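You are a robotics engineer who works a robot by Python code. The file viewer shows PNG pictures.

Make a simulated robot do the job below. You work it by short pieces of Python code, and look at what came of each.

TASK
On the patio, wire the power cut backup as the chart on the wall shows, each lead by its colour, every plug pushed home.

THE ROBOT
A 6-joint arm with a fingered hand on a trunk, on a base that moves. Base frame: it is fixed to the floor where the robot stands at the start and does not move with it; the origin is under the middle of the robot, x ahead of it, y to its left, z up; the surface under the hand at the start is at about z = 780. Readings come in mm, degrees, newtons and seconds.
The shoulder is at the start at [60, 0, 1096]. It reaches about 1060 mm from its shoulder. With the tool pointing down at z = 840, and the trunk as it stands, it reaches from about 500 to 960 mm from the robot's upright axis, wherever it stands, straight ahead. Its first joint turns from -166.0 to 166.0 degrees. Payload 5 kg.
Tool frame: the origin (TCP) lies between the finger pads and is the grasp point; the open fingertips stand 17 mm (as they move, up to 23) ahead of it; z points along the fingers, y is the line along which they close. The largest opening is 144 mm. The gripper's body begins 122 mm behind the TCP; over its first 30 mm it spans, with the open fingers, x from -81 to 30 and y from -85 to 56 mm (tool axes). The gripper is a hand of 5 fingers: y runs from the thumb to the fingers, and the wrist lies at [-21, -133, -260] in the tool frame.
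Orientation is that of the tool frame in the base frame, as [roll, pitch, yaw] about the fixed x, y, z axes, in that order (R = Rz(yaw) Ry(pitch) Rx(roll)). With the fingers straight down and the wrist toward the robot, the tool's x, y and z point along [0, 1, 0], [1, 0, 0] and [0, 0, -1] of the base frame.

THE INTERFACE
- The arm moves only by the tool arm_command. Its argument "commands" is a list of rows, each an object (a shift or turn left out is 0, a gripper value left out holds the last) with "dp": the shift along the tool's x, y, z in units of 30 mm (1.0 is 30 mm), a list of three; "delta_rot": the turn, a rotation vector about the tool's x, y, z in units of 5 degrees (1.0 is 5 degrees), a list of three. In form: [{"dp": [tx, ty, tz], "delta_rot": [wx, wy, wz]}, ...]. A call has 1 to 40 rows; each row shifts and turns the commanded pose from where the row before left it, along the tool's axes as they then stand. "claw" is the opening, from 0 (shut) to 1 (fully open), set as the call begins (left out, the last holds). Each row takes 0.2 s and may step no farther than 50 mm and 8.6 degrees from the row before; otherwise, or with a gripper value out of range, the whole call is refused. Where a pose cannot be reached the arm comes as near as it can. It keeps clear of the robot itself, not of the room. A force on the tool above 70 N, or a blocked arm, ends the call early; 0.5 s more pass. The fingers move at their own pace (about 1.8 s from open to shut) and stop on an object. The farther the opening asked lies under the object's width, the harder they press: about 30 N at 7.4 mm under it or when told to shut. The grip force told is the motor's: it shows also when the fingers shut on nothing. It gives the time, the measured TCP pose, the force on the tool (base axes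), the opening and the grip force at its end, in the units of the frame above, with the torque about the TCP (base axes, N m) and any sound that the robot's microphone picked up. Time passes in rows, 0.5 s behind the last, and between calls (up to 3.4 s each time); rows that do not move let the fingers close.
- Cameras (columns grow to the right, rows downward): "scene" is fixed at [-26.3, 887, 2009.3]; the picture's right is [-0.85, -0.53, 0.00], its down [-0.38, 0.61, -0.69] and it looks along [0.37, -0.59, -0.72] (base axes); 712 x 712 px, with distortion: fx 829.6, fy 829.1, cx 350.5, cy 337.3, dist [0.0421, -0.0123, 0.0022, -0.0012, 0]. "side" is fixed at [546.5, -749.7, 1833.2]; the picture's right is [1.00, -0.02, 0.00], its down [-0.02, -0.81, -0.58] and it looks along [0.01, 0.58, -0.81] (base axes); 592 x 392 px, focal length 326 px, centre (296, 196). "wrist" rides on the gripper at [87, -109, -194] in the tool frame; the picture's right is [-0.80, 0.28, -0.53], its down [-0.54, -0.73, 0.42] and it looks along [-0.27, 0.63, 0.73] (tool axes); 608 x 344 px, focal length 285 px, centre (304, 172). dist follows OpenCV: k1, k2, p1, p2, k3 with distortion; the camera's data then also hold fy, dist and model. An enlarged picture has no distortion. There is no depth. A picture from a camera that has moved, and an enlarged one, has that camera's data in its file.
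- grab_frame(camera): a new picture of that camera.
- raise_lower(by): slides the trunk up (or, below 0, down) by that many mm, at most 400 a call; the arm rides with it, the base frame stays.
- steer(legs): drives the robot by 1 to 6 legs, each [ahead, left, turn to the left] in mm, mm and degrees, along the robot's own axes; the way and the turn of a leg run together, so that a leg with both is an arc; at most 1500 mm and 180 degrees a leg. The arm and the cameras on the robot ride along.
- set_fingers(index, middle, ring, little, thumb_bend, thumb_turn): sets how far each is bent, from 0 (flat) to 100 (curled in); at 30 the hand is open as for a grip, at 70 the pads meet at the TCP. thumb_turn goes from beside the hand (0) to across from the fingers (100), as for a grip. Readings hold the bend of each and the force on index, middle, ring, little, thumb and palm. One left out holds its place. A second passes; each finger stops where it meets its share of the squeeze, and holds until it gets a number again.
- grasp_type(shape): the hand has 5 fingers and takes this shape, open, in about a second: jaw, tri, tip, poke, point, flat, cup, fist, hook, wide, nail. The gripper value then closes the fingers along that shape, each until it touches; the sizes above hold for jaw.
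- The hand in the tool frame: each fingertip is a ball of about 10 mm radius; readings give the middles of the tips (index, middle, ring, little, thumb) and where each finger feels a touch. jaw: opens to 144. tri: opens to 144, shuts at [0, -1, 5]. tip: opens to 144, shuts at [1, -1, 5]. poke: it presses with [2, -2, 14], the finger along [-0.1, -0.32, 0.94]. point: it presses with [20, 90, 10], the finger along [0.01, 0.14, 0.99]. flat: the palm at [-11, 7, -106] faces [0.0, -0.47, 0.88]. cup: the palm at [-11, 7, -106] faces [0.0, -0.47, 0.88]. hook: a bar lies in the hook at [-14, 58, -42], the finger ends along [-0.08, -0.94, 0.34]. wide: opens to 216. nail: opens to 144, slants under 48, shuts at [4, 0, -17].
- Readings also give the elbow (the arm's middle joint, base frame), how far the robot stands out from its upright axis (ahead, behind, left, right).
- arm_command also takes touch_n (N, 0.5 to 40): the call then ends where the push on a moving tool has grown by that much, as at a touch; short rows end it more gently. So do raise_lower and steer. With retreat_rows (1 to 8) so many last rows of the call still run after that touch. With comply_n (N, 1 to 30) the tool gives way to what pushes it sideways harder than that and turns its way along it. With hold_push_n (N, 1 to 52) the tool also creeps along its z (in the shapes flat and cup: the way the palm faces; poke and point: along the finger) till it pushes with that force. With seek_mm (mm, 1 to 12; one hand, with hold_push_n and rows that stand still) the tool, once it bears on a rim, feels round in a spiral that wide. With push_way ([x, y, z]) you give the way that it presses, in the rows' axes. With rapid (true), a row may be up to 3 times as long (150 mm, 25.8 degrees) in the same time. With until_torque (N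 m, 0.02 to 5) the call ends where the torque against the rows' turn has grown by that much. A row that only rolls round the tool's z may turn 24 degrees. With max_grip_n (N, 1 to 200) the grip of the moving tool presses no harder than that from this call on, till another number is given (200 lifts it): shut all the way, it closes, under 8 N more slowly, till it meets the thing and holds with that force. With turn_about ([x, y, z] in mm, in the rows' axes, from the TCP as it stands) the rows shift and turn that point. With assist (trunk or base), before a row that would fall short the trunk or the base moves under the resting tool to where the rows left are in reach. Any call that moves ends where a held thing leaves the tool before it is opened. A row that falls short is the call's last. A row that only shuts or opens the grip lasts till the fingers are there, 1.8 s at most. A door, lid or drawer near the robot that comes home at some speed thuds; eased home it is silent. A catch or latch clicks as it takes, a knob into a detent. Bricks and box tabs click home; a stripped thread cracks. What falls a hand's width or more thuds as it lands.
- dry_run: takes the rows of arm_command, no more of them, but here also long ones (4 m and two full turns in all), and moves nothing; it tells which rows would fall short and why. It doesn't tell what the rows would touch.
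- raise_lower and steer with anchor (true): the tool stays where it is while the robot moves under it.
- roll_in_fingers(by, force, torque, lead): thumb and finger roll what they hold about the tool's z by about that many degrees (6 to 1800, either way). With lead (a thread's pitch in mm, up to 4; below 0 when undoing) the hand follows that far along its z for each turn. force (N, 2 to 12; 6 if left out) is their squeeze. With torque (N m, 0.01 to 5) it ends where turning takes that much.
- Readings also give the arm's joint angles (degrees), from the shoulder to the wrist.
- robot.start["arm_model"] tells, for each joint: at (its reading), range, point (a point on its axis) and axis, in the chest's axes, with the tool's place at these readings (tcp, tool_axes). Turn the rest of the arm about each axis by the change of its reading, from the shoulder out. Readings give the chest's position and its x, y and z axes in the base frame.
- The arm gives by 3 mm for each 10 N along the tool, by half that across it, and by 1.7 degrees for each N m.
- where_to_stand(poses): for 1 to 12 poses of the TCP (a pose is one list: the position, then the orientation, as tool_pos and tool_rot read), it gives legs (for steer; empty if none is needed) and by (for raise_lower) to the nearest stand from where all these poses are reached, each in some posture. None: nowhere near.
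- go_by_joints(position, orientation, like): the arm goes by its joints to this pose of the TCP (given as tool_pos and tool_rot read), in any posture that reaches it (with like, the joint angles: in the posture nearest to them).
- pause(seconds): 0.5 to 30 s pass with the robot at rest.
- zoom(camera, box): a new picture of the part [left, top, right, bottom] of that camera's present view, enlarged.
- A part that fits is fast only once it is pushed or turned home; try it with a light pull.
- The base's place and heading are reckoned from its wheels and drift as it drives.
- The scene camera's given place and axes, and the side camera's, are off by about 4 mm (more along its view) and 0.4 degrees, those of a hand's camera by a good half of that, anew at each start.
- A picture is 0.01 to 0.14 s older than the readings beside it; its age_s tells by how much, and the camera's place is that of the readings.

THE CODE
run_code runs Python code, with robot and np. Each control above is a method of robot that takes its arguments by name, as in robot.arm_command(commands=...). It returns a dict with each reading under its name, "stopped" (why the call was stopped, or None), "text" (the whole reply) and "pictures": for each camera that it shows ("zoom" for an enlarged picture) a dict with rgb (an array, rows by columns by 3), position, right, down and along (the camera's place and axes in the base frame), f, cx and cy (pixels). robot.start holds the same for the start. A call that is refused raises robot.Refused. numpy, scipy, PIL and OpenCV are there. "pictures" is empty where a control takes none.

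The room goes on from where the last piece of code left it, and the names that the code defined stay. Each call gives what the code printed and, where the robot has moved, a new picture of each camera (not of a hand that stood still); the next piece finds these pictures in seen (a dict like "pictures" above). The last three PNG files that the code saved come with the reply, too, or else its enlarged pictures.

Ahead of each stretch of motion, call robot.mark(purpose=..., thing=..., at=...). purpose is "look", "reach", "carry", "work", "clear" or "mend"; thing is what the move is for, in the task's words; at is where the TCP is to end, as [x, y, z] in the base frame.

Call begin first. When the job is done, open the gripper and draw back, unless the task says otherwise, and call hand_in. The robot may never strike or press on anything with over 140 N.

Request:
begin()

```text
The code runs in /workdir/runs/start0.
t: 0.0
tool_pos: [484.7, -425.7, 1124.1]
tool_rot: [-180.0, 0.0, 90.0]
force: [-0.1, 0.3, 1.1]
ft_torque: [-0.02, 0.0, 0.02]
finger_gap: 143.4
grasp_force: 0.1
shape: jaw
bend: [30.0, 30.0, 30.0, 30.0, 30.0, 97.0]
finger forces: [0.0, 0.1, 0.0, 0.0, 0.0, 0.0]
fingertips: [[9.2, 80.9, 4.7], [-15.7, 81.4, 5.9], [-39.7, 83.2, -0.2], [-61.1, 80.3, -25.4], [0.3, -83.7, 2.6]]
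joint angles: [56.9, 13.9, 0.0, 88.2, 15.5, 71.4, -89.6]
elbow: [127.8, -105.8, 1427.6]
trunk travel left (down, up): [-505.0, 85.0]
robot x, y, heading: [-1.2, -2.7, 0.3]
stands out: [592.0, 319.0, 319.0, 514.0]
chest position: [0.3, -1.4, 1097.3]
chest axes: [[1.0, 0.0, -0.0003], [0.0, 1.0, 0.0004], [0.0003, -0.0004, 1.0]]
at 0 s; pictures: scene, wrist, side
```

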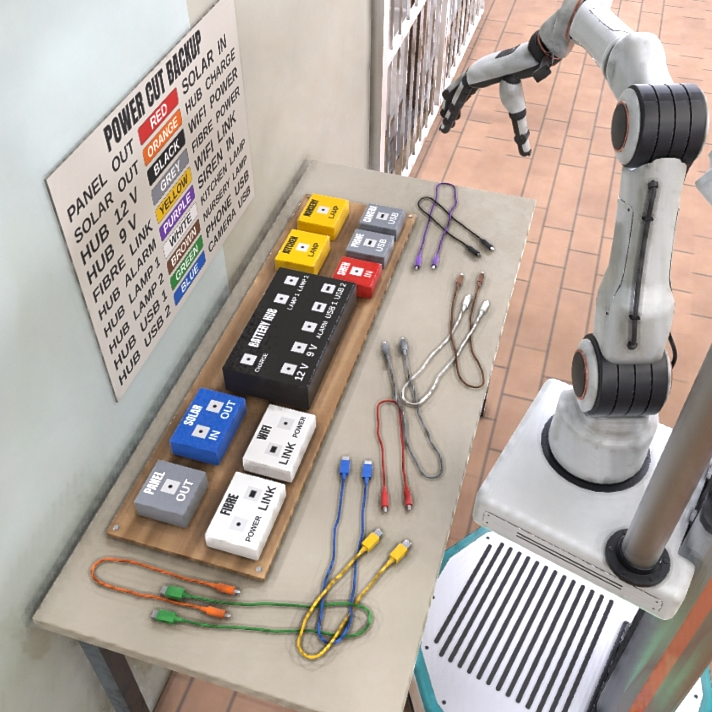

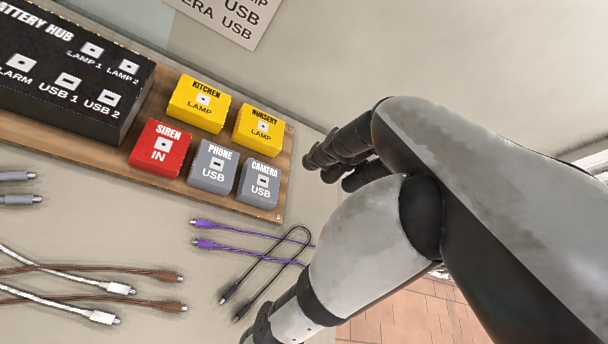

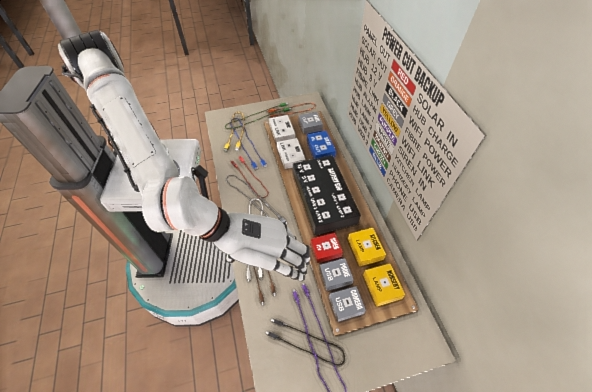

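```python
from PIL import Image
import json
print({k:(v if k not in('pictures','text') else '') for k,v in robot.start.items()})
def save(p,name):
    Image.fromarray(np.asarray(p['rgb']).astype(np.uint8)).save(name)
def Z(cam,box,name=None):
    r=robot.zoom(camera=cam,box=box)
    p=r['pictures']['zoom']
    if name: save(p,name)
    return p
z1=Z('scene',[30,0,290,400],'a.png')
z2=Z('scene',[200,180,420,420],'b.png')
z3=Z('scene',[100,370,340,590],'c.png')
print({k:v for k,v in z1.items() if k!='rgb'}, z1['rgb'].shape)
for k,p in robot.start['pictures'].items(): print(k,{a:b for a,b in p.items() if a!='rgb'})
```

```text
{'stopped': None, 'text': '', 't': 0.0, 'tool_pos': [484.7, -425.7, 1124.1], 'tool_rot': [-180.0, 0.0, 90.0], 'force': [-0.1, 0.3, 1.1], 'ft_torque': [-0.02, 0.0, 0.02], 'finger_gap': 143.4, 'grasp_force': 0.1, 'shape': 'jaw', 'bend': [30.0, 30.0, 30.0, 30.0, 30.0, 97.0], 'finger forces': [0.0, 0.1, 0.0, 0.0, 0.0, 0.0], 'fingertips': [[9.2, 80.9, 4.7], [-15.7, 81.4, 5.9], [-39.7, 83.2, -0.2], [-61.1, 80.3, -25.4], [0.3, -83.7, 2.6]], 'joint angles': [56.9, 13.9, 0.0, 88.2, 15.5, 71.4, -89.6], 'elbow': [127.8, -105.8, 1427.6], 'trunk travel left (down, up)': [-505.0, 85.0], 'robot x, y, heading': [-1.2, -2.7, 0.3], 'stands out': [592.0, 319.0, 319.0, 514.0], 'chest position': [0.3, -1.4, 1097.3], 'chest axes': [[1.0, 0.0, -0.0003], [0.0, 1.0, 0.0004], [0.0003, -0.0004, 1.0]], 'pictures': '', 'arm_model': {'at': [56.89, 13.85, 0.0, 88.22, 15.47, 71.45, -89.58], 'range': [[-164.0, 164.0], [-84.0, 118.0], [0.0, 0.0], [2.0, 147.0], [-164.0, 164.0], [-164.0, 164.0], [-172.0, 172.0]], 'point': [[59.8, 0.4, -173.1], [59.7, 0.4, -1.5], [73.6, -20.8, 101.6], [126.6, -102.2, 332.7], [201.2, -216.6, 343.6], [350.3, -445.2, 285.3], [392.4, -445.2, 229.4]], 'axis':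 [[0.0003, -0.0004, -1.0], [0.8376, 0.5462, 0.0], [0.0, 0.0, 0.0], [0.8376, 0.5462, 0.0], [0.5342, -0.8192, -0.2086], [0.9926, 0.0058, 0.1215], [0.6017, -0.0008, -0.7987]], 'slides': [False, False, False, False, False, False, False], 'tcp': [483.6, -424.1, 25.1], 'tool_axes': [[0.0007, 1.0, -0.0005], [1.0, -0.0007, -0.0002], [-0.0002, -0.0005, -1.0]]}}
{'position': array([ -26.3,  887. , 2009.3]), 'right': array([-0.8459, -0.5334,  0.    ]), 'down': array([-0.3848,  0.6102, -0.6925]), 'along': array([ 0.3694, -0.5858, -0.7214]), 'f': 1481.6, 'cx': 669.1, 'cy': 600.0, 'age_s': 0.075} (712, 712, 3)
scene {'position': array([ -26.3,  887. , 2009.3]), 'right': array([-0.8459, -0.5334,  0.    ]), 'down': array([-0.3848,  0.6102, -0.6925]), 'along': array([ 0.3694, -0.5858, -0.7214]), 'f': 829.6, 'cx': 350.5, 'cy': 337.3, 'fy': 829.1, 'dist': array([ 0.0421, -0.0123,  0.0022, -0.0012,  0.    ]), 'model': 'radial', 'age_s': 0.075}
wrist {'position': array([ 375.4, -338.6, 1316.6]), 'right': array([ 0.285 , -0.7955,  0.5348]), 'down': array([-0.7258, -0.5434, -0.4216]), 'along': array([ 0.626 , -0.2679, -0.7323]), 'f': 285.3, 'cx': 304.0, 'cy': 172.0, 'age_s': 0.041}
side {'position': array([ 546.5, -749.7, 1833.2]), 'right': array([ 0.9998, -0.0202,  0.    ]), 'down': array([-0.0164, -0.8133, -0.5816]), 'along': array([ 0.0117,  0.5815, -0.8135]), 'f': 325.8, 'cx': 296.0, 'cy': 196.0, 'age_s': 0.098}
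at 0 s; pictures: a.png, b.png, c.png
```

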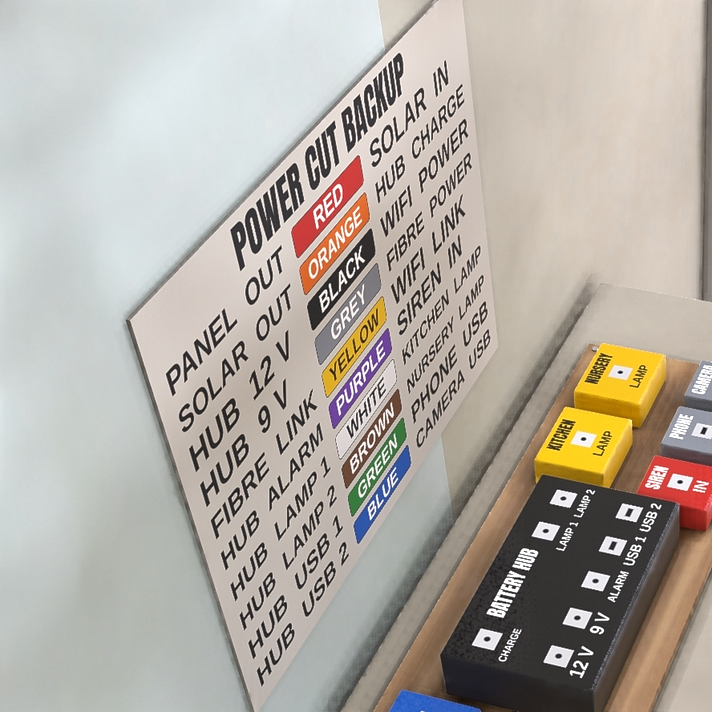

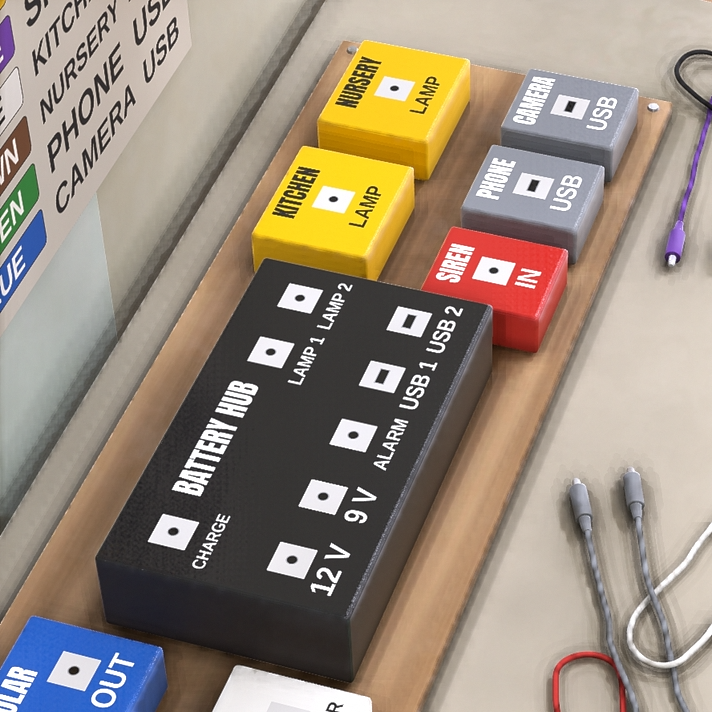

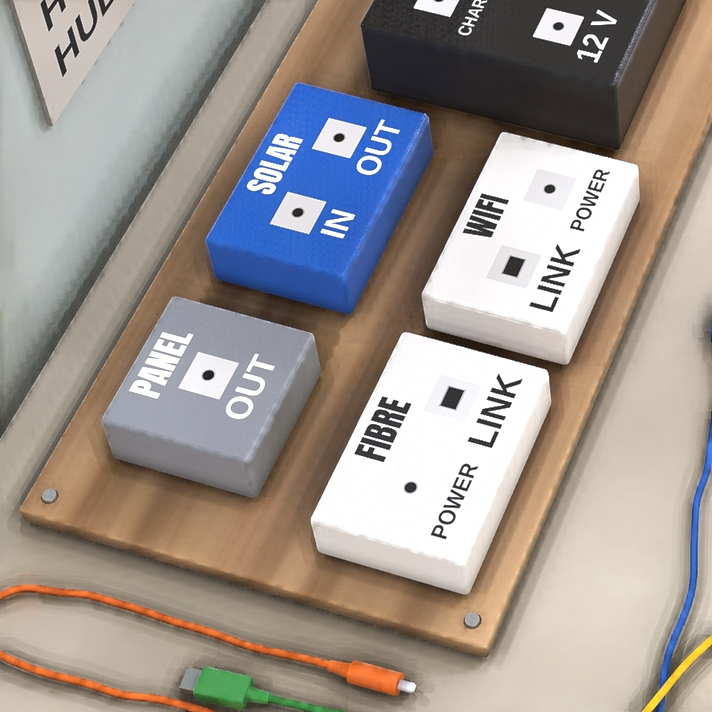

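```python
import time
z1=Z('scene',[140,560,260,680],'a.png')
z2=Z('scene',[320,445,440,565],'b.png')
z3=Z('scene',[390,220,510,340],'c.png')
```

```text
at 0 s; pictures: a.png, b.png, c.png
```

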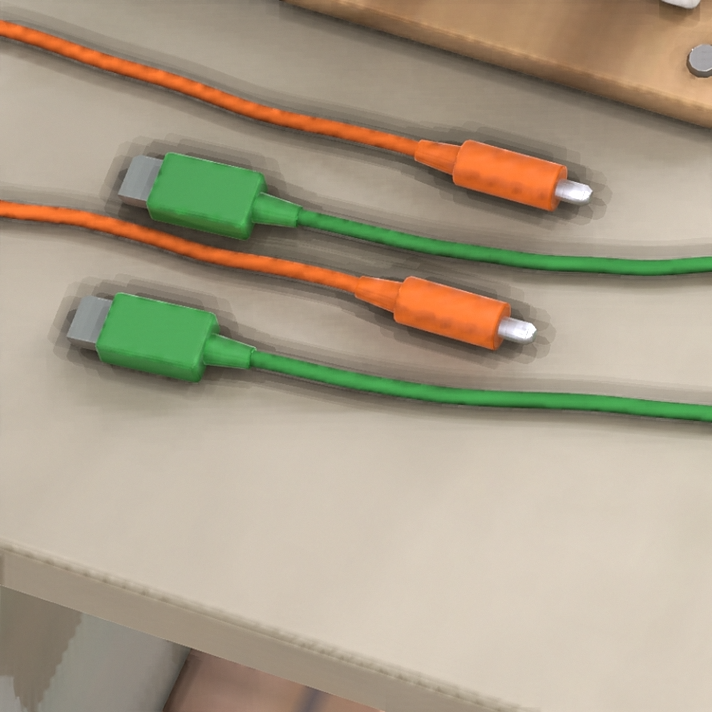

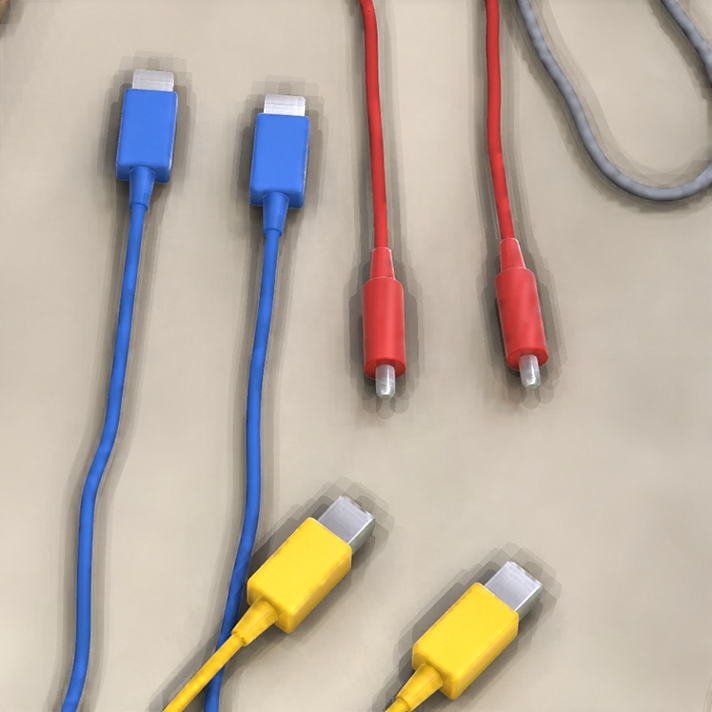

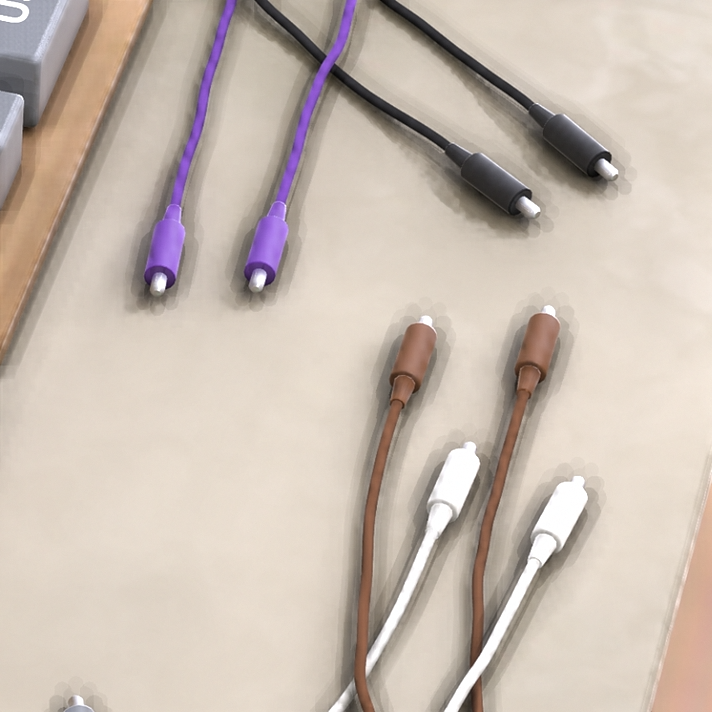

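```python
import cv2
from scipy.spatial.transform import Rotation as Rot
np.set_printoptions(precision=2,suppress=True,linewidth=150)
def camR(p):
    R=np.array([p['right'],p['down'],p['along']],float)
    u,s,vt=np.linalg.svd(R); return u@vt
def proj(p,X):
    X=np.asarray(X,float); c=(X-np.asarray(p['position']))@camR(p).T
    x=c[...,0]/c[...,2]; y=c[...,1]/c[...,2]
    if 'dist' in p and p['dist'] is not None:
        k1,k2,p1,p2,k3=p['dist']; r2=x*x+y*y; q=1+k1*r2+k2*r2*r2+k3*r2**3
        x,y=x*q+2*p1*x*y+p2*(r2+2*x*x), y*q+p1*(r2+2*y*y)+2*p2*x*y
    return np.stack([p['f']*x+p['cx'],p.get('fy',p['f'])*y+p['cy']],-1)
def ray(p,uv):
    x=(uv[0]-p['cx'])/p['f']; y=(uv[1]-p['cy'])/p.get('fy',p['f'])
    if 'dist' in p and p['dist'] is not None:
        x,y=cv2.undistortPoints(np.array([[[x,y]]],float),np.eye(3),np.array(p['dist'],float))[0,0]
    d=camR(p).T@np.array([x,y,1.]); return np.asarray(p['position'],float),d/np.linalg.norm(d)
def onz(p,uv,z):
    o,d=ray(p,uv); return o+d*(z-o[2])/d[2]
def tri(obs):
    A=np.zeros((3,3));b=np.zeros(3);rs=[ray(p,uv) for p,uv in obs]
    for o,d in rs:
        M=np.eye(3)-np.outer(d,d);A+=M;b+=M@o
    X=np.linalg.solve(A,b)
    return X,[float(np.linalg.norm(np.cross(X-o,d))) for o,d in rs]
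def tiles(cam,region,size,step):
    out=[]
    for t in range(region[1],region[3],step):
        for l in range(region[0],region[2],step):
            W,H={'scene':(712,712),'side':(592,392),'wrist':(608,344)}[cam]
            l2=min(l,W-size);t2=min(t,H-size)
            out.append(robot.zoom(camera=cam,box=[l2,t2,l2+size,t2+size])['pictures']['zoom'])
    return out
def ortho(ps,xr,yr,z,res):
    # picture: up = +x, left = +y
    xs=np.arange(xr[1],xr[0],-res); ys=np.arange(yr[1],yr[0],-res)
    Y,X=np.meshgrid(ys,xs); P=np.stack([X,Y,np.full_like(X,z)],-1)
    img=np.zeros(X.shape+(3,),np.uint8); best=np.zeros(X.shape)
    for p in ps:
        uv=proj(p,P).astype(np.float32); H,W=p['rgb'].shape[:2]
        m=np.minimum(np.minimum(uv[...,0],W-1-uv[...,0]),np.minimum(uv[...,1],H-1-uv[...,1]))
        k=m>best
        if k.any():
            im=cv2.remap(np.asarray(p['rgb']).astype(np.uint8),uv[...,0],uv[...,1],cv2.INTER_LINEAR)
            img[k]=im[k];best[k]=m[k]
    return img
def grid(img,xr,yr,res,st=50):
    img=img.copy()
    for x in np.arange(np.ceil(xr[0]/st)*st,xr[1],st):
        r=int(round((xr[1]-x)/res)); cv2.line(img,(0,r),(12,r),(255,0,0),1); cv2.putText(img,str(int(x)),(14,r+4),0,0.4,(255,0,0),1)
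        for y in np.arange(np.ceil(yr[0]/st)*st,yr[1],st):
            c=int(round((yr[1]-y)/res)); cv2.drawMarker(img,(c,r),(255,0,0),cv2.MARKER_CROSS,5,1)
    for y in np.arange(np.ceil(yr[0]/st)*st,yr[1],st):
        c=int(round((yr[1]-y)/res)); cv2.putText(img,str(int(y)),(c-12,12),0,0.4,(255,0,0),1)
    return img
T0=tiles('scene',[20,150,540,712],160,140)
S0=tiles('side',[200,90,460,392],90,75)
print(len(T0),len(S0),S0[0]['rgb'].shape)
xr=(280,900);yr=(-600,720)
Image.fromarray(grid(ortho(T0,xr,yr,782,0.9),xr,yr,0.9)).save('a.png')
Image.fromarray(grid(ortho(S0,xr,yr,782,0.9),xr,yr,0.9)).save('b.png')
```

```text
20 20 (392, 592, 3)
at 0 s; pictures: a.png, b.png
```

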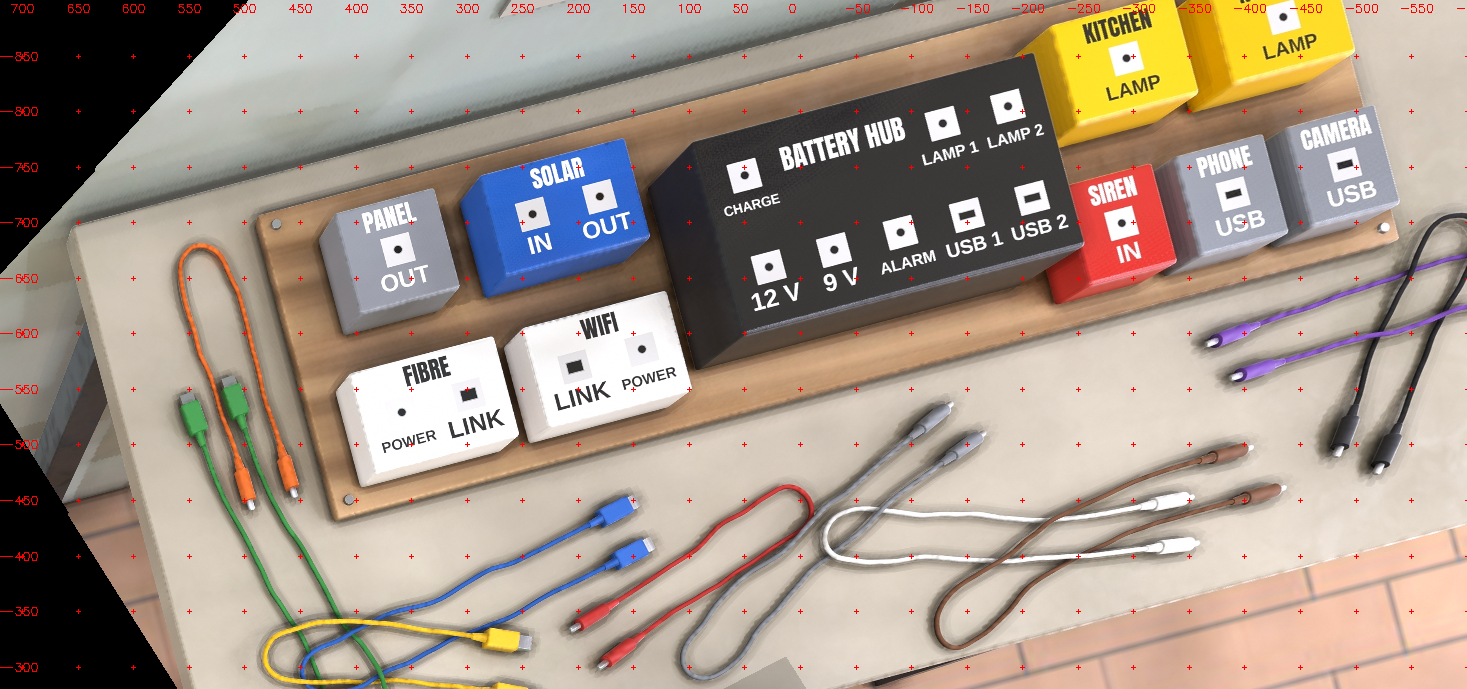

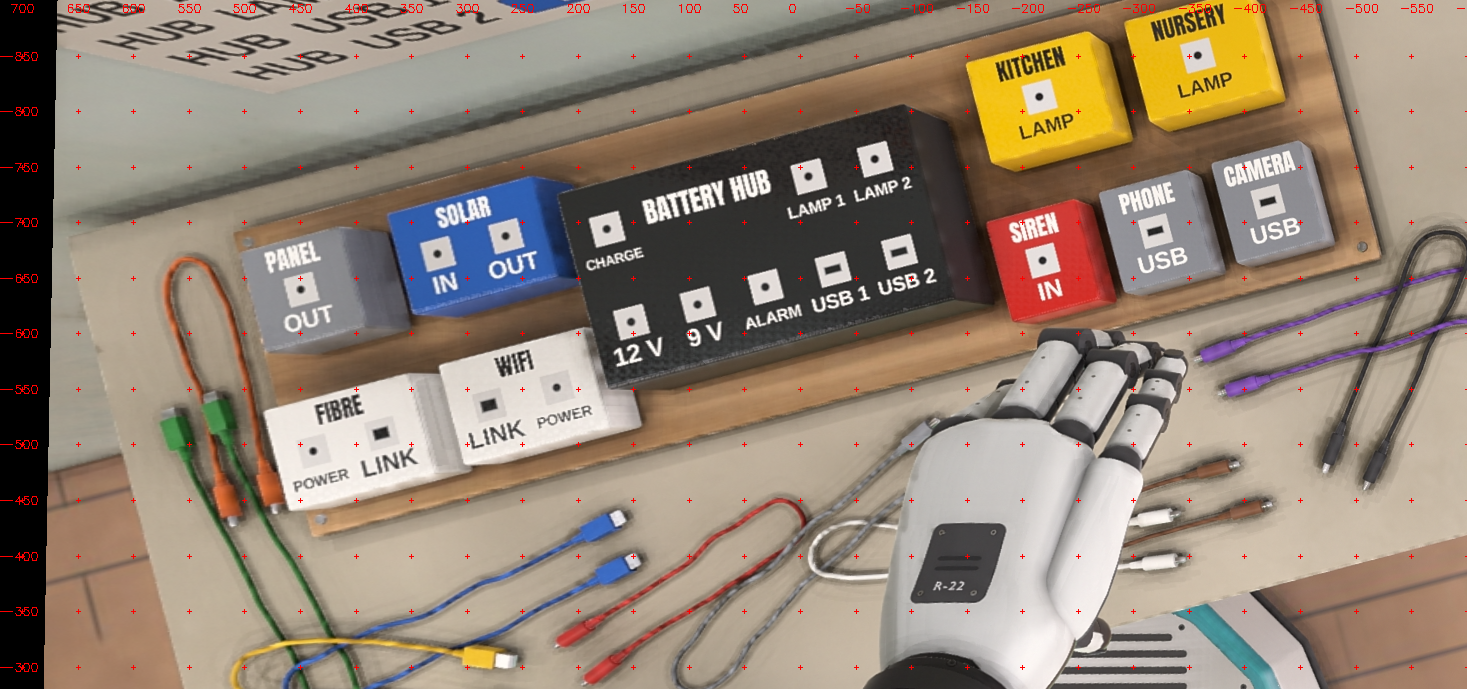

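```python
xr=(100,1000);yr=(-760,720)
Image.fromarray(grid(ortho(T0,xr,yr,782,1.0),xr,yr,1.0)).save('a.png')
Image.fromarray(grid(ortho(S0,xr,yr,782,1.0),xr,yr,1.0)).save('b.png')
W0=tiles('wrist',[0,0,320,344],120,100)
W0full=robot.start['pictures']['wrist']
Image.fromarray(grid(ortho(W0,xr,yr,782,1.0),xr,yr,1.0)).save('c.png')
```

```text
at 0 s; pictures: a.png, b.png, c.png
```

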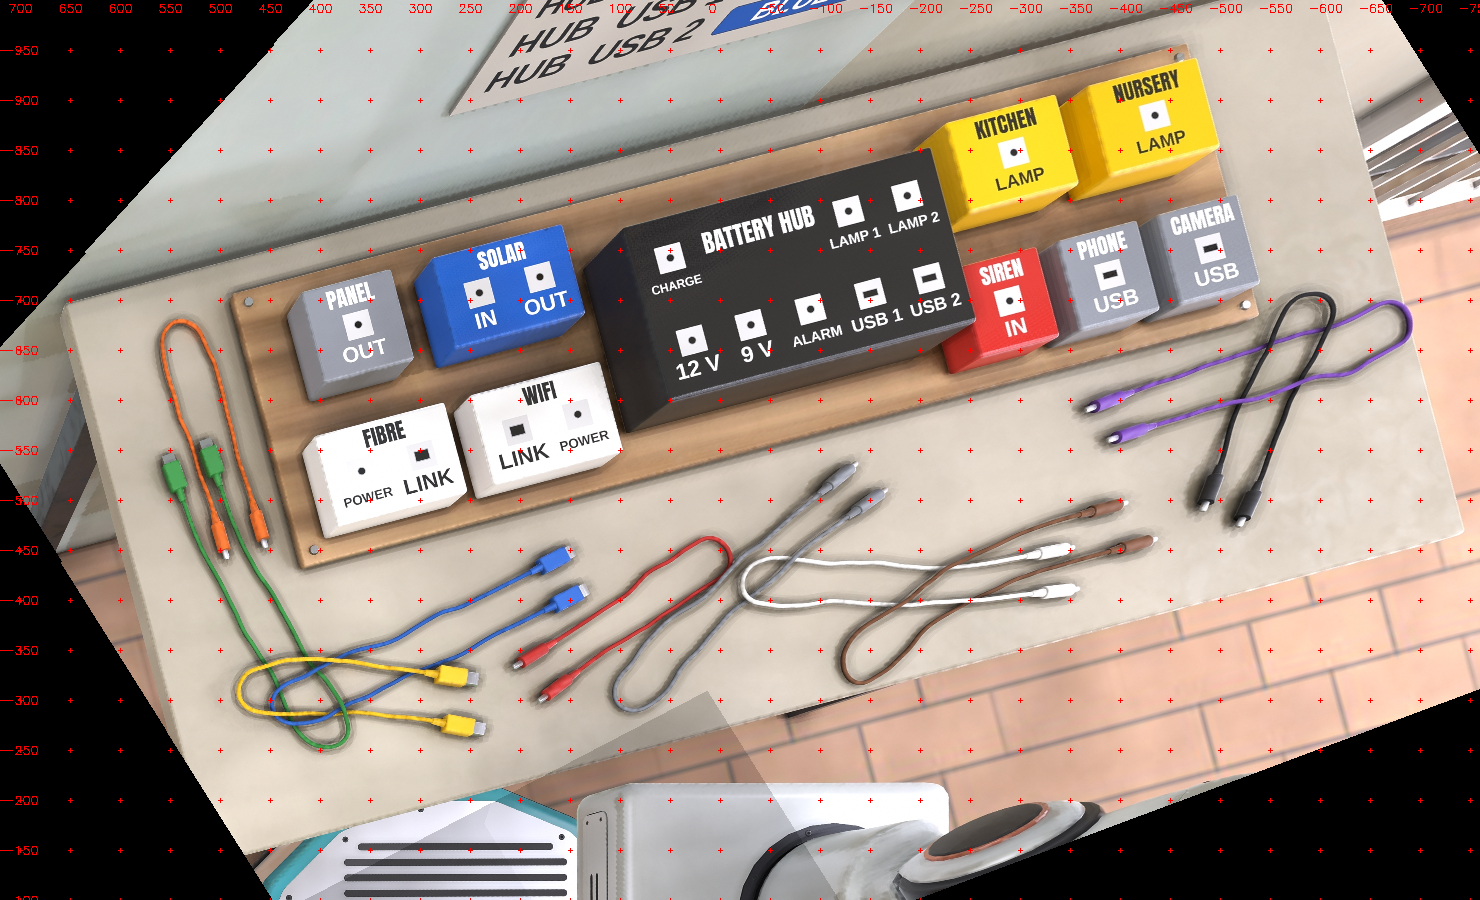

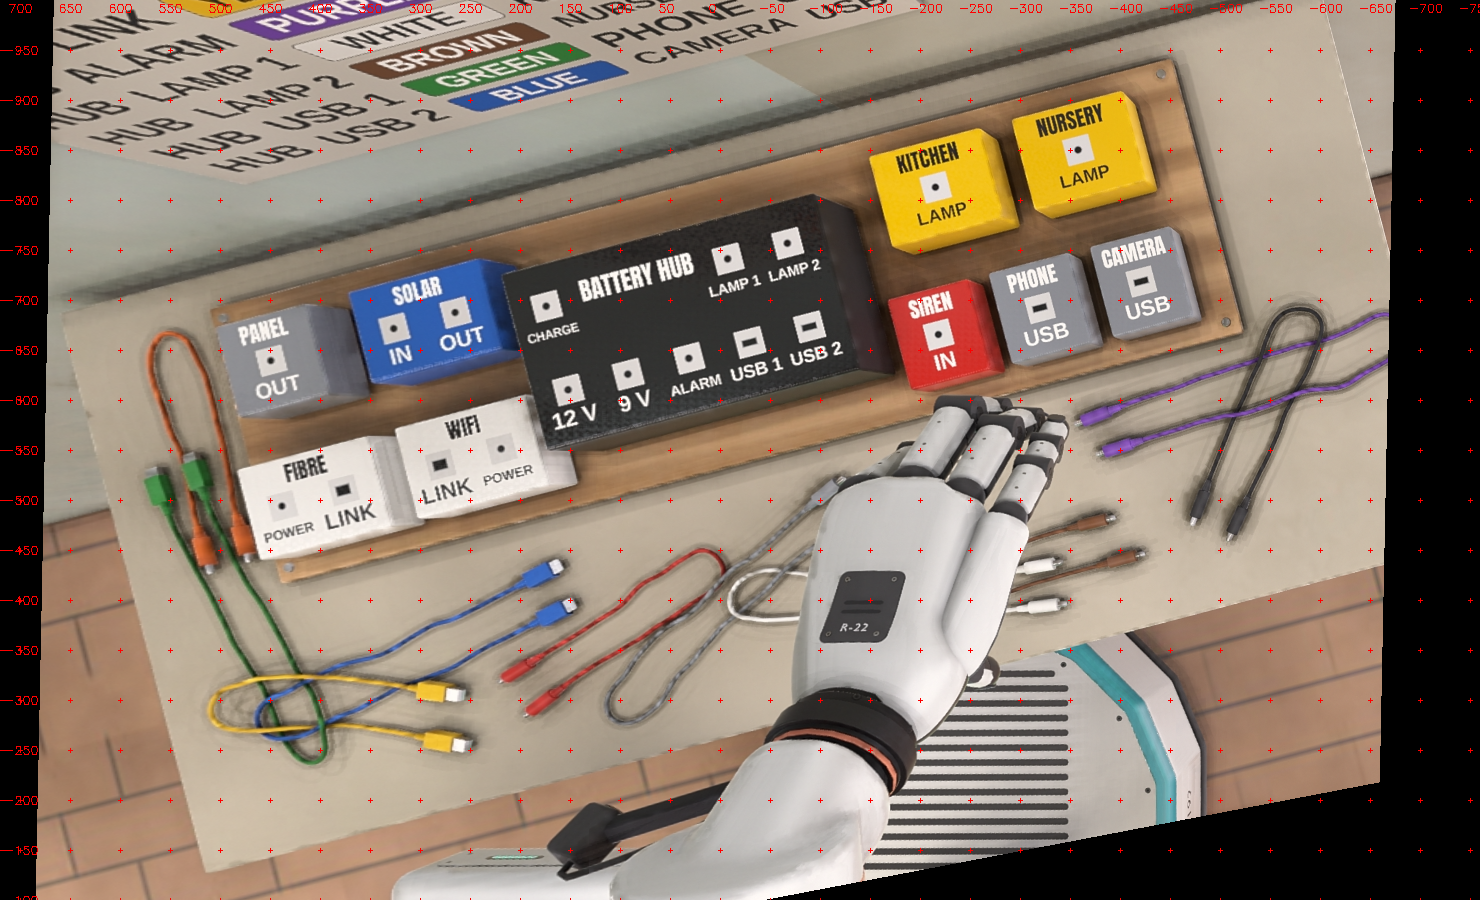

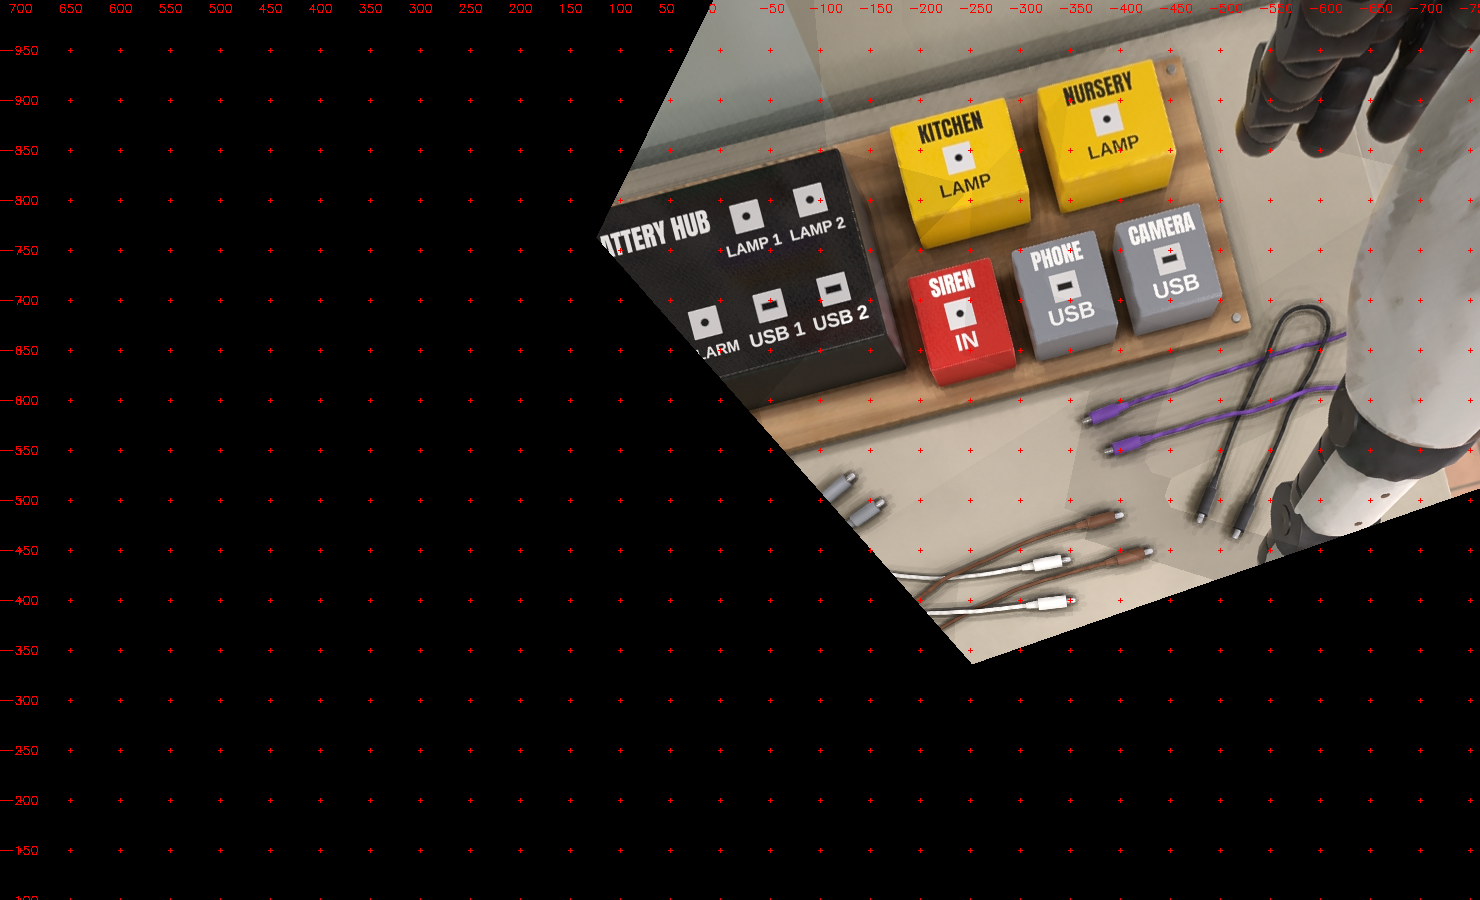

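```python
SC=robot.start['pictures']['scene']; SD=robot.start['pictures']['side']
raw={'PANEL':((358,325),(270,360)),'SOL_IN':((479,293),(393,328)),'SOL_OUT':((540,277),(455,313)),'CHARGE':((670,258),(546,306)),
'12V':((692,340),(568,390)),'9V':((751,325),(628,374)),'ALARM':((810,309),(689,358)),'USB1':((870,293),(749,342)),'USB2':((929,278),(809,327)),
'LAMP1':((848,211),(728,259)),'LAMP2':((907,195),(787,243)),'F_POW':((362,471),(282,506)),'F_LINK':((422,455),(343,490)),'W_LINK':((517,430),(440,464)),
'W_POW':((578,414),(501,448)),'SIREN':((1009,301),(938,334)),'PHONE':((1110,274),(1039,308)),'CAMERA':((1210,248),(1141,282)),'KITCHEN':((1014,152),(935,187)),'NURSERY':((1155,115),(1078,150))}
o2w=lambda c:np.array([1000-c[1],720-c[0],782.])
SOCK0={}
for k,(a,b) in raw.items():
    X,e=tri([(SC,proj(SC,o2w(a))),(SD,proj(SD,o2w(b)))]); SOCK0[k]=X; print(k,X,np.round(e,1))
DIM={'scene':(712,712),'side':(592,392),'wrist':(608,344)}
def zoom_at(cam,full,X,half):
    uv=proj(full,X); W,H=DIM[cam]
    hw=half; hh=half*H/W
    l=int(round(np.clip(uv[0]-hw,0,W-2*hw))); t=int(round(np.clip(uv[1]-hh,0,H-2*hh)))
    return robot.zoom(camera=cam,box=[l,t,int(l+2*hw),int(round(t+2*hh))])['pictures']['zoom']
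def hole_centroid(p,uv0,rad):
    g=np.asarray(p['rgb']).astype(float).mean(-1)
    H,W=g.shape; uv=np.array(uv0,float)
    yy,xx=np.mgrid[:H,:W]
    for it in range(4):
        m=(xx-uv[0])**2+(yy-uv[1])**2<rad**2
        lo=np.percentile(g[m],1); hi=np.percentile(g[m],80); th=(lo+hi)/2
        n,lab=cv2.connectedComponents(((g<th)).astype(np.uint8))
        best=None
        for i in np.unique(lab[m]):
            if i==0: continue
            k=lab==i
            if k.sum()>np.pi*rad**2 or k.sum()<6: continue
            c=np.array([xx[k].mean(),yy[k].mean()]); d=np.linalg.norm(c-uv)
            if best is None or d<best[0]: best=(d,c,k)
        if best is None: return None
        k=cv2.dilate(best[2].astype(np.uint8),np.ones((5,5)))>0
        w=np.clip((hi*0.9+lo*0.1-g),0,None)*k
        uv=np.array([(w*xx).sum(),(w*yy).sum()])/w.sum()
    return uv
OBS0={}
th=[]
for k,(a,b) in raw.items():
    OBS0[k]={}
    for cam,full,c,half in(('scene',SC,a,59),('side',SD,b,49)):
        p=zoom_at(cam,full,o2w(c),half); uv0=proj(p,o2w(c))
        rad=11*p['f']/np.linalg.norm(SOCK0[k]-p['position'])
        uv=hole_centroid(p,uv0,rad); OBS0[k][cam]=({a:b for a,b in p.items() if a!='rgb'},uv)
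        im=np.asarray(p['rgb']).astype(np.uint8).copy()
        if uv is None: print('fail',k,cam); uv=uv0
        cr=cv2.getRectSubPix(im,(80,80),tuple(map(float,uv))); cr=cv2.resize(cr,(160,160)); cv2.drawMarker(cr,(80,80),(255,0,0),0,7,1); th.append(cr)
Image.fromarray(np.vstack([np.hstack(th[i:i+10]) for i in range(0,40,10)])).save('a.png')
```

```text
PANEL [638.05 386.4  839.91] [3.5 3.5]
SOL_IN [668.64 270.87 839.24] [3.7 3.7]
SOL_OUT [683.37 212.65 839.08] [4.3 4.3]
CHARGE [686.54 105.22 863.13] [4.2 4.2]
12V [609.4   84.67 863.49] [4.7 4.7]
9V [623.93  29.38 863.11] [4.4 4.4]
ALARM [639.03 -26.29 862.34] [4.6 4.6]
USB1 [653.78 -82.02 862.67] [4.6 4.6]
USB2 [ 667.79 -137.3   862.45] [4.7 4.7]
LAMP1 [730.68 -61.86 861.86] [4.7 4.7]
LAMP2 [ 745.42 -116.68  862.17] [4.7 4.7]
F_POW [500.45 380.29 835.38] [4.2 4.2]
F_LINK [515.77 322.76 835.03] [4.4 4.4]
W_LINK [540.33 231.42 834.03] [4.2 4.2]
W_POW [555.55 173.17 834.23] [4.2 4.2]
SIREN [ 664.61 -241.34  831.99] [4.5 4.5]
PHONE [ 689.74 -337.68  832.47] [5. 5.]
CAMERA [ 714.93 -434.52  831.58] [5.2 5.2]
KITCHEN [ 803.59 -240.8   836.92] [4.6 4.6]
NURSERY [ 839.19 -376.16  836.13] [4.8 4.8]
at 0 s; pictures: a.png
```

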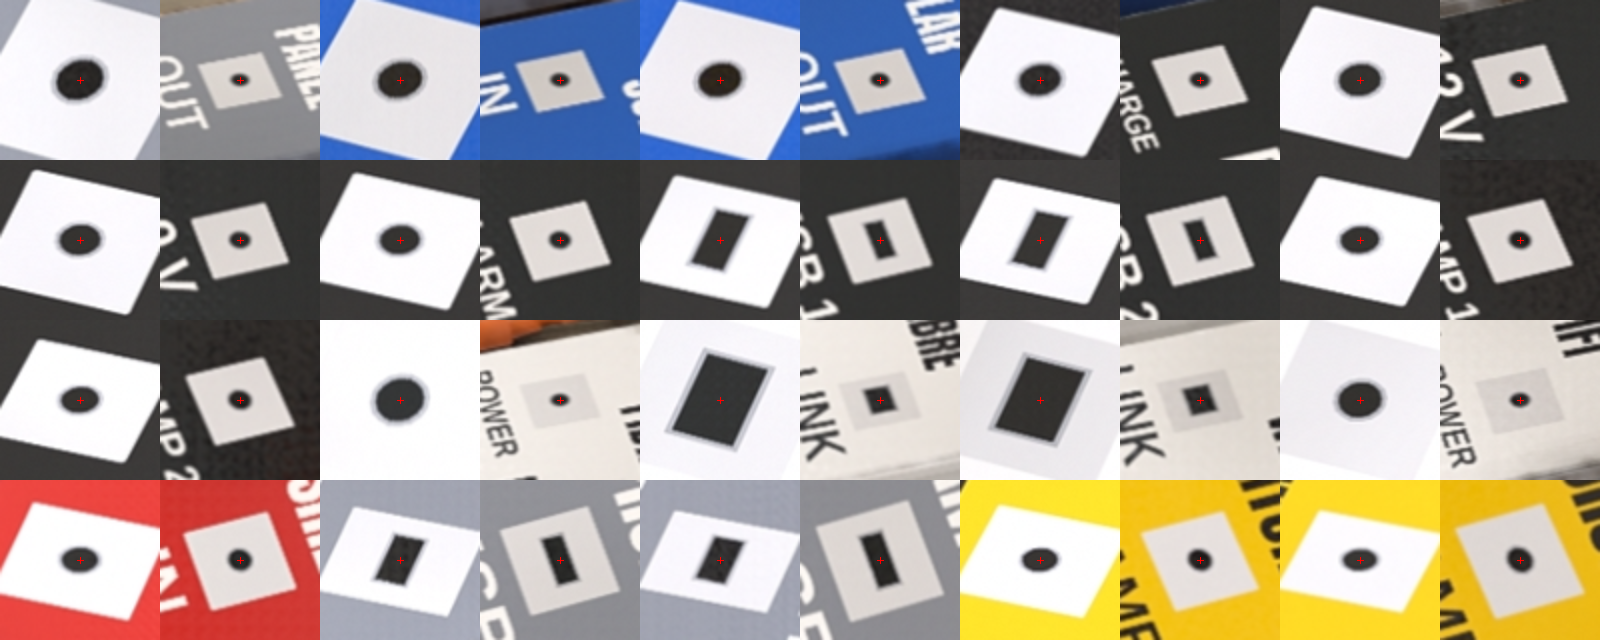

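```python
from scipy.optimize import least_squares
wr={'ALARM':(705,322),'USB1':(770,305),'USB2':(833,289),'LAMP1':(746,216),'LAMP2':(810,200),'SIREN':(960,314),'PHONE':(1065,286),'CAMERA':(1170,259),'KITCHEN':(958,157),'NURSERY':(1107,119)}
for k,c in wr.items():
    p=zoom_at('wrist',W0full,o2w(c),50); uv0=proj(p,o2w(c)); rad=11*p['f']/np.linalg.norm(SOCK0[k]-p['position'])
    uv=hole_centroid(p,uv0,rad); OBS0[k]['wrist']=({a:b for a,b in p.items() if a!='rgb'},uv); print(k,uv-uv0,p['f'],p['position'])
def corr(p,e):
    # e: translation (camera axes, mm), rotation (camera axes, deg)
    R=camR(p); q=dict(p); q['position']=np.asarray(p['position'])+R.T@e[:3]
    R2=(R.T@Rot.from_rotvec(np.radians(e[3:6])).as_matrix()).T
    q['right'],q['down'],q['along']=R2; return q
names=list(raw); groups=[['CHARGE','12V','9V','ALARM','USB1','USB2','LAMP1','LAMP2'],['SOL_IN','SOL_OUT'],['F_POW','F_LINK'],['W_LINK','W_POW'],['PHONE','CAMERA'],['KITCHEN','NURSERY']]
def res(x):
    E={'scene':x[0:6],'side':x[6:12],'wrist':x[12:18]}; P=dict(zip(names,x[18:].reshape(-1,3))); r=[]
    for k in names:
        for cam,(p,uv) in OBS0[k].items(): r+=list((proj(corr(p,E[cam]),P[k])-uv)/0.5)
    for cam,s in(('scene',1),('side',1),('wrist',.55)): r+=list(E[cam]/(s*np.array([3,3,5,.3,.3,.3])))
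    for g in groups:
        for k in g[1:]: r.append((P[k][2]-P[g[0]][2])/0.05)
    return np.array(r)
s=least_squares(res,np.r_[np.zeros(18),np.array([SOCK0[k] for k in names]).ravel()])
print(s.x[:18].reshape(3,6),np.sqrt(np.mean(s.fun**2)))
CE={'scene':s.x[0:6],'side':s.x[6:12],'wrist':s.x[12:18]}; SOCK=dict(zip(names,s.x[18:].reshape(-1,3)))
for k in names: print(k,SOCK[k])
Z('scene',[280,560,400,680],'a.png');Z('scene',[360,350,480,470],'b.png');Z('scene',[395,160,515,280],'c.png')
```

```text
ALARM [-1.64 -0.73] 1721.7 [ 375.4 -338.6 1316.6]
USB1 [-2.24 -1.04] 1721.7 [ 375.4 -338.6 1316.6]
USB2 [ 1.38 -0.71] 1721.7 [ 375.4 -338.6 1316.6]
LAMP1 [ 0.74 -0.16] 1721.7 [ 375.4 -338.6 1316.6]
LAMP2 [ 0.85 -1.59] 1721.7 [ 375.4 -338.6 1316.6]
SIREN [ 1.35 -2.17] 1721.7 [ 375.4 -338.6 1316.6]
PHONE [-0.41 -1.09] 1721.7 [ 375.4 -338.6 1316.6]
CAMERA [-0.52 -2.02] 1721.7 [ 375.4 -338.6 1316.6]
KITCHEN [0.96 1.29] 1721.7 [ 375.4 -338.6 1316.6]
NURSERY [-0.15 -0.87] 1721.7 [ 375.4 -338.6 1316.6]
[[ 2.93  3.04 -0.07 -0.02  0.15  0.14]
 [-0.3   1.74  1.82 -0.25  0.22  0.1 ]
 [ 0.76 -1.45 -0.31  0.    0.03  0.1 ]] 0.26503171998539526
PANEL [641.19 381.85 829.72]
SOL_IN [671.14 265.68 829.84]
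SOL_OUT [686.17 207.59 829.84]
CHARGE [688.27  99.69 855.09]
12V [610.85  79.52 855.09]
9V [625.05  24.39 855.09]
ALARM [639.48 -31.66 855.09]
USB1 [654.05 -87.86 855.09]
USB2 [ 668.32 -143.04  855.09]
LAMP1 [731.51 -67.68 855.08]
LAMP2 [ 745.77 -122.88  855.08]
F_POW [502.88 376.9  824.79]
F_LINK [517.89 318.79 824.79]
W_LINK [541.72 226.89 825.  ]
W_POW [556.78 168.7  825.  ]
SIREN [ 664.29 -247.31  825.15]
PHONE [ 689.33 -344.03  825.16]
CAMERA [ 714.44 -440.75  825.16]
KITCHEN [ 803.82 -247.21  829.9 ]
NURSERY [ 838.91 -382.65  829.9 ]
at 0 s; pictures: a.png, b.png, c.png
```

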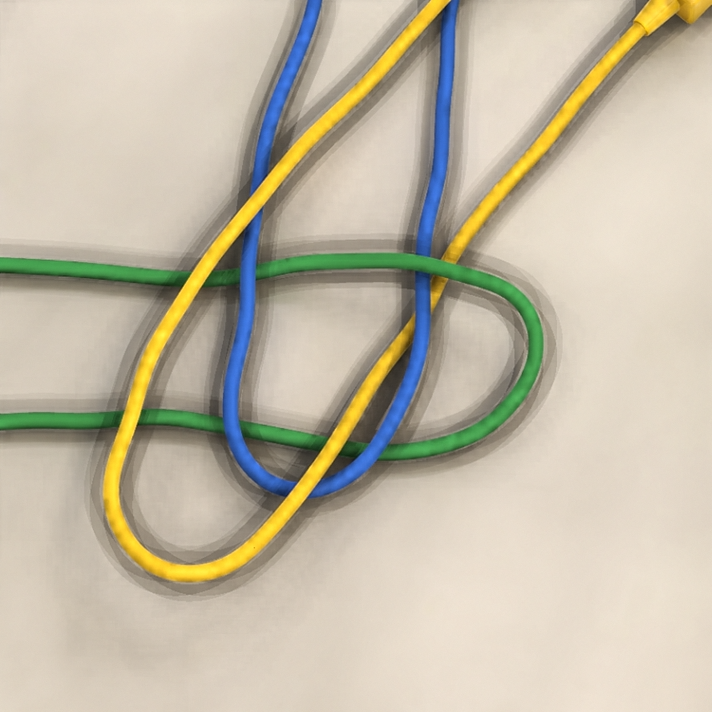

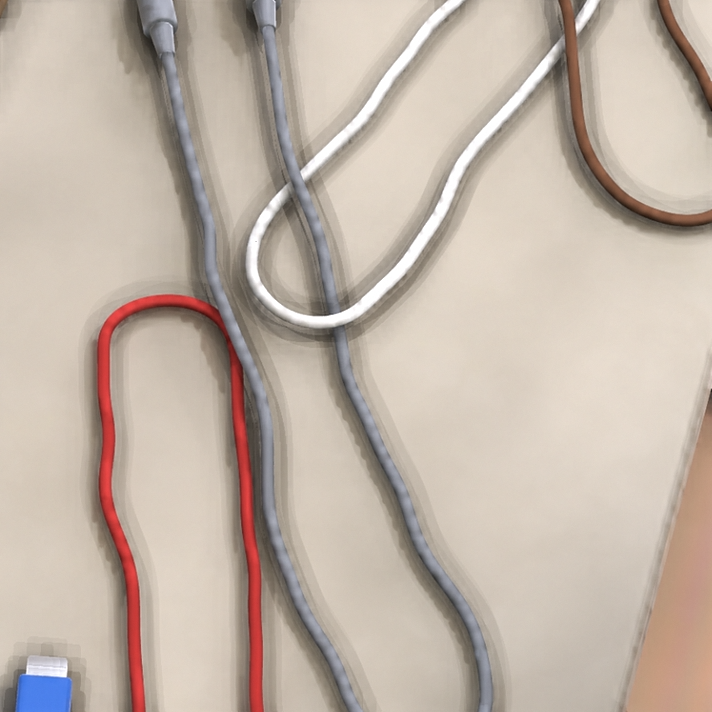

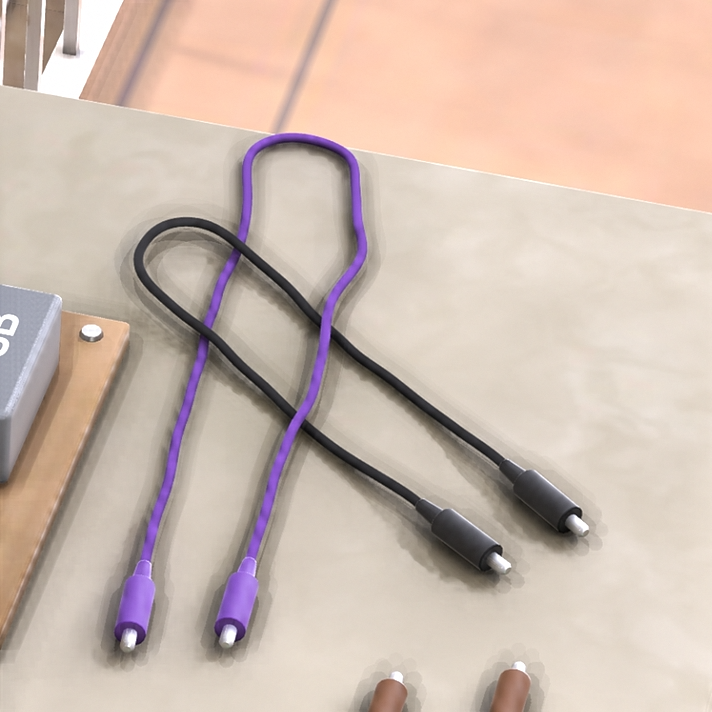

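```python
def C(p,cam): return corr(p,CE[cam])
def orthoc(ps,c,half,z,res,ang=0):
    # square top view round c; up = direction ang (deg) in base frame
    n=int(2*half/res); a=np.radians(ang); up=np.array([np.cos(a),np.sin(a),0]); rt=np.array([np.sin(a),-np.cos(a),0])
    jj,ii=np.meshgrid(np.arange(n),np.arange(n))
    P=np.array([c[0],c[1],z])+((jj-n/2)*res)[...,None]*rt-((ii-n/2)*res)[...,None]*up
    return remap(ps,P)
def remap(ps,P):
    img=np.zeros(P.shape[:2]+(3,),np.uint8); best=np.zeros(P.shape[:2])
    for p in ps:
        uv=proj(p,P).astype(np.float32); H,W=p['rgb'].shape[:2]
        m=np.minimum(np.minimum(uv[...,0],W-1-uv[...,0]),np.minimum(uv[...,1],H-1-uv[...,1]))
        m=np.where((P-p['position'])@np.asarray(p['along'])>0,m,0)
        k=m>best
        if k.any():
            im=cv2.remap(np.asarray(p['rgb']).astype(np.uint8),uv[...,0],uv[...,1],cv2.INTER_CUBIC)
            img[k]=im[k];best[k]=m[k]
    return img
def ticks(img,res,st=10):
    img=img.copy(); n=img.shape[0]; k=int(n/2*res//st)
    for i in range(-k,k+1):
        for j in range(-k,k+1):
            cv2.drawMarker(img,(int(round(n/2+j*st/res)),int(round(n/2+i*st/res))),(255,0,255) if (i,j)!=(0,0) else (0,255,255),0,3 if (i,j)!=(0,0) else 9,1)
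    return img
ims=[]
for c,ang in(((340,190),-150),((430,160),-65),((312,265),-95)):
    row=[]
    for cam,full,half in(('scene',SC,59),('side',SD,49)):
        p=C(zoom_at(cam,C(full,cam),np.array([*c,787.]),half),cam)
        row.append(ticks(orthoc([p],c,45,787,0.2,ang),0.2))
    ims.append(np.vstack(row))
Image.fromarray(np.hstack(ims)).save('a.png')
Z('scene',[420,290,520,390],'b.png')
```

```text
at 0 s; pictures: a.png, b.png
```

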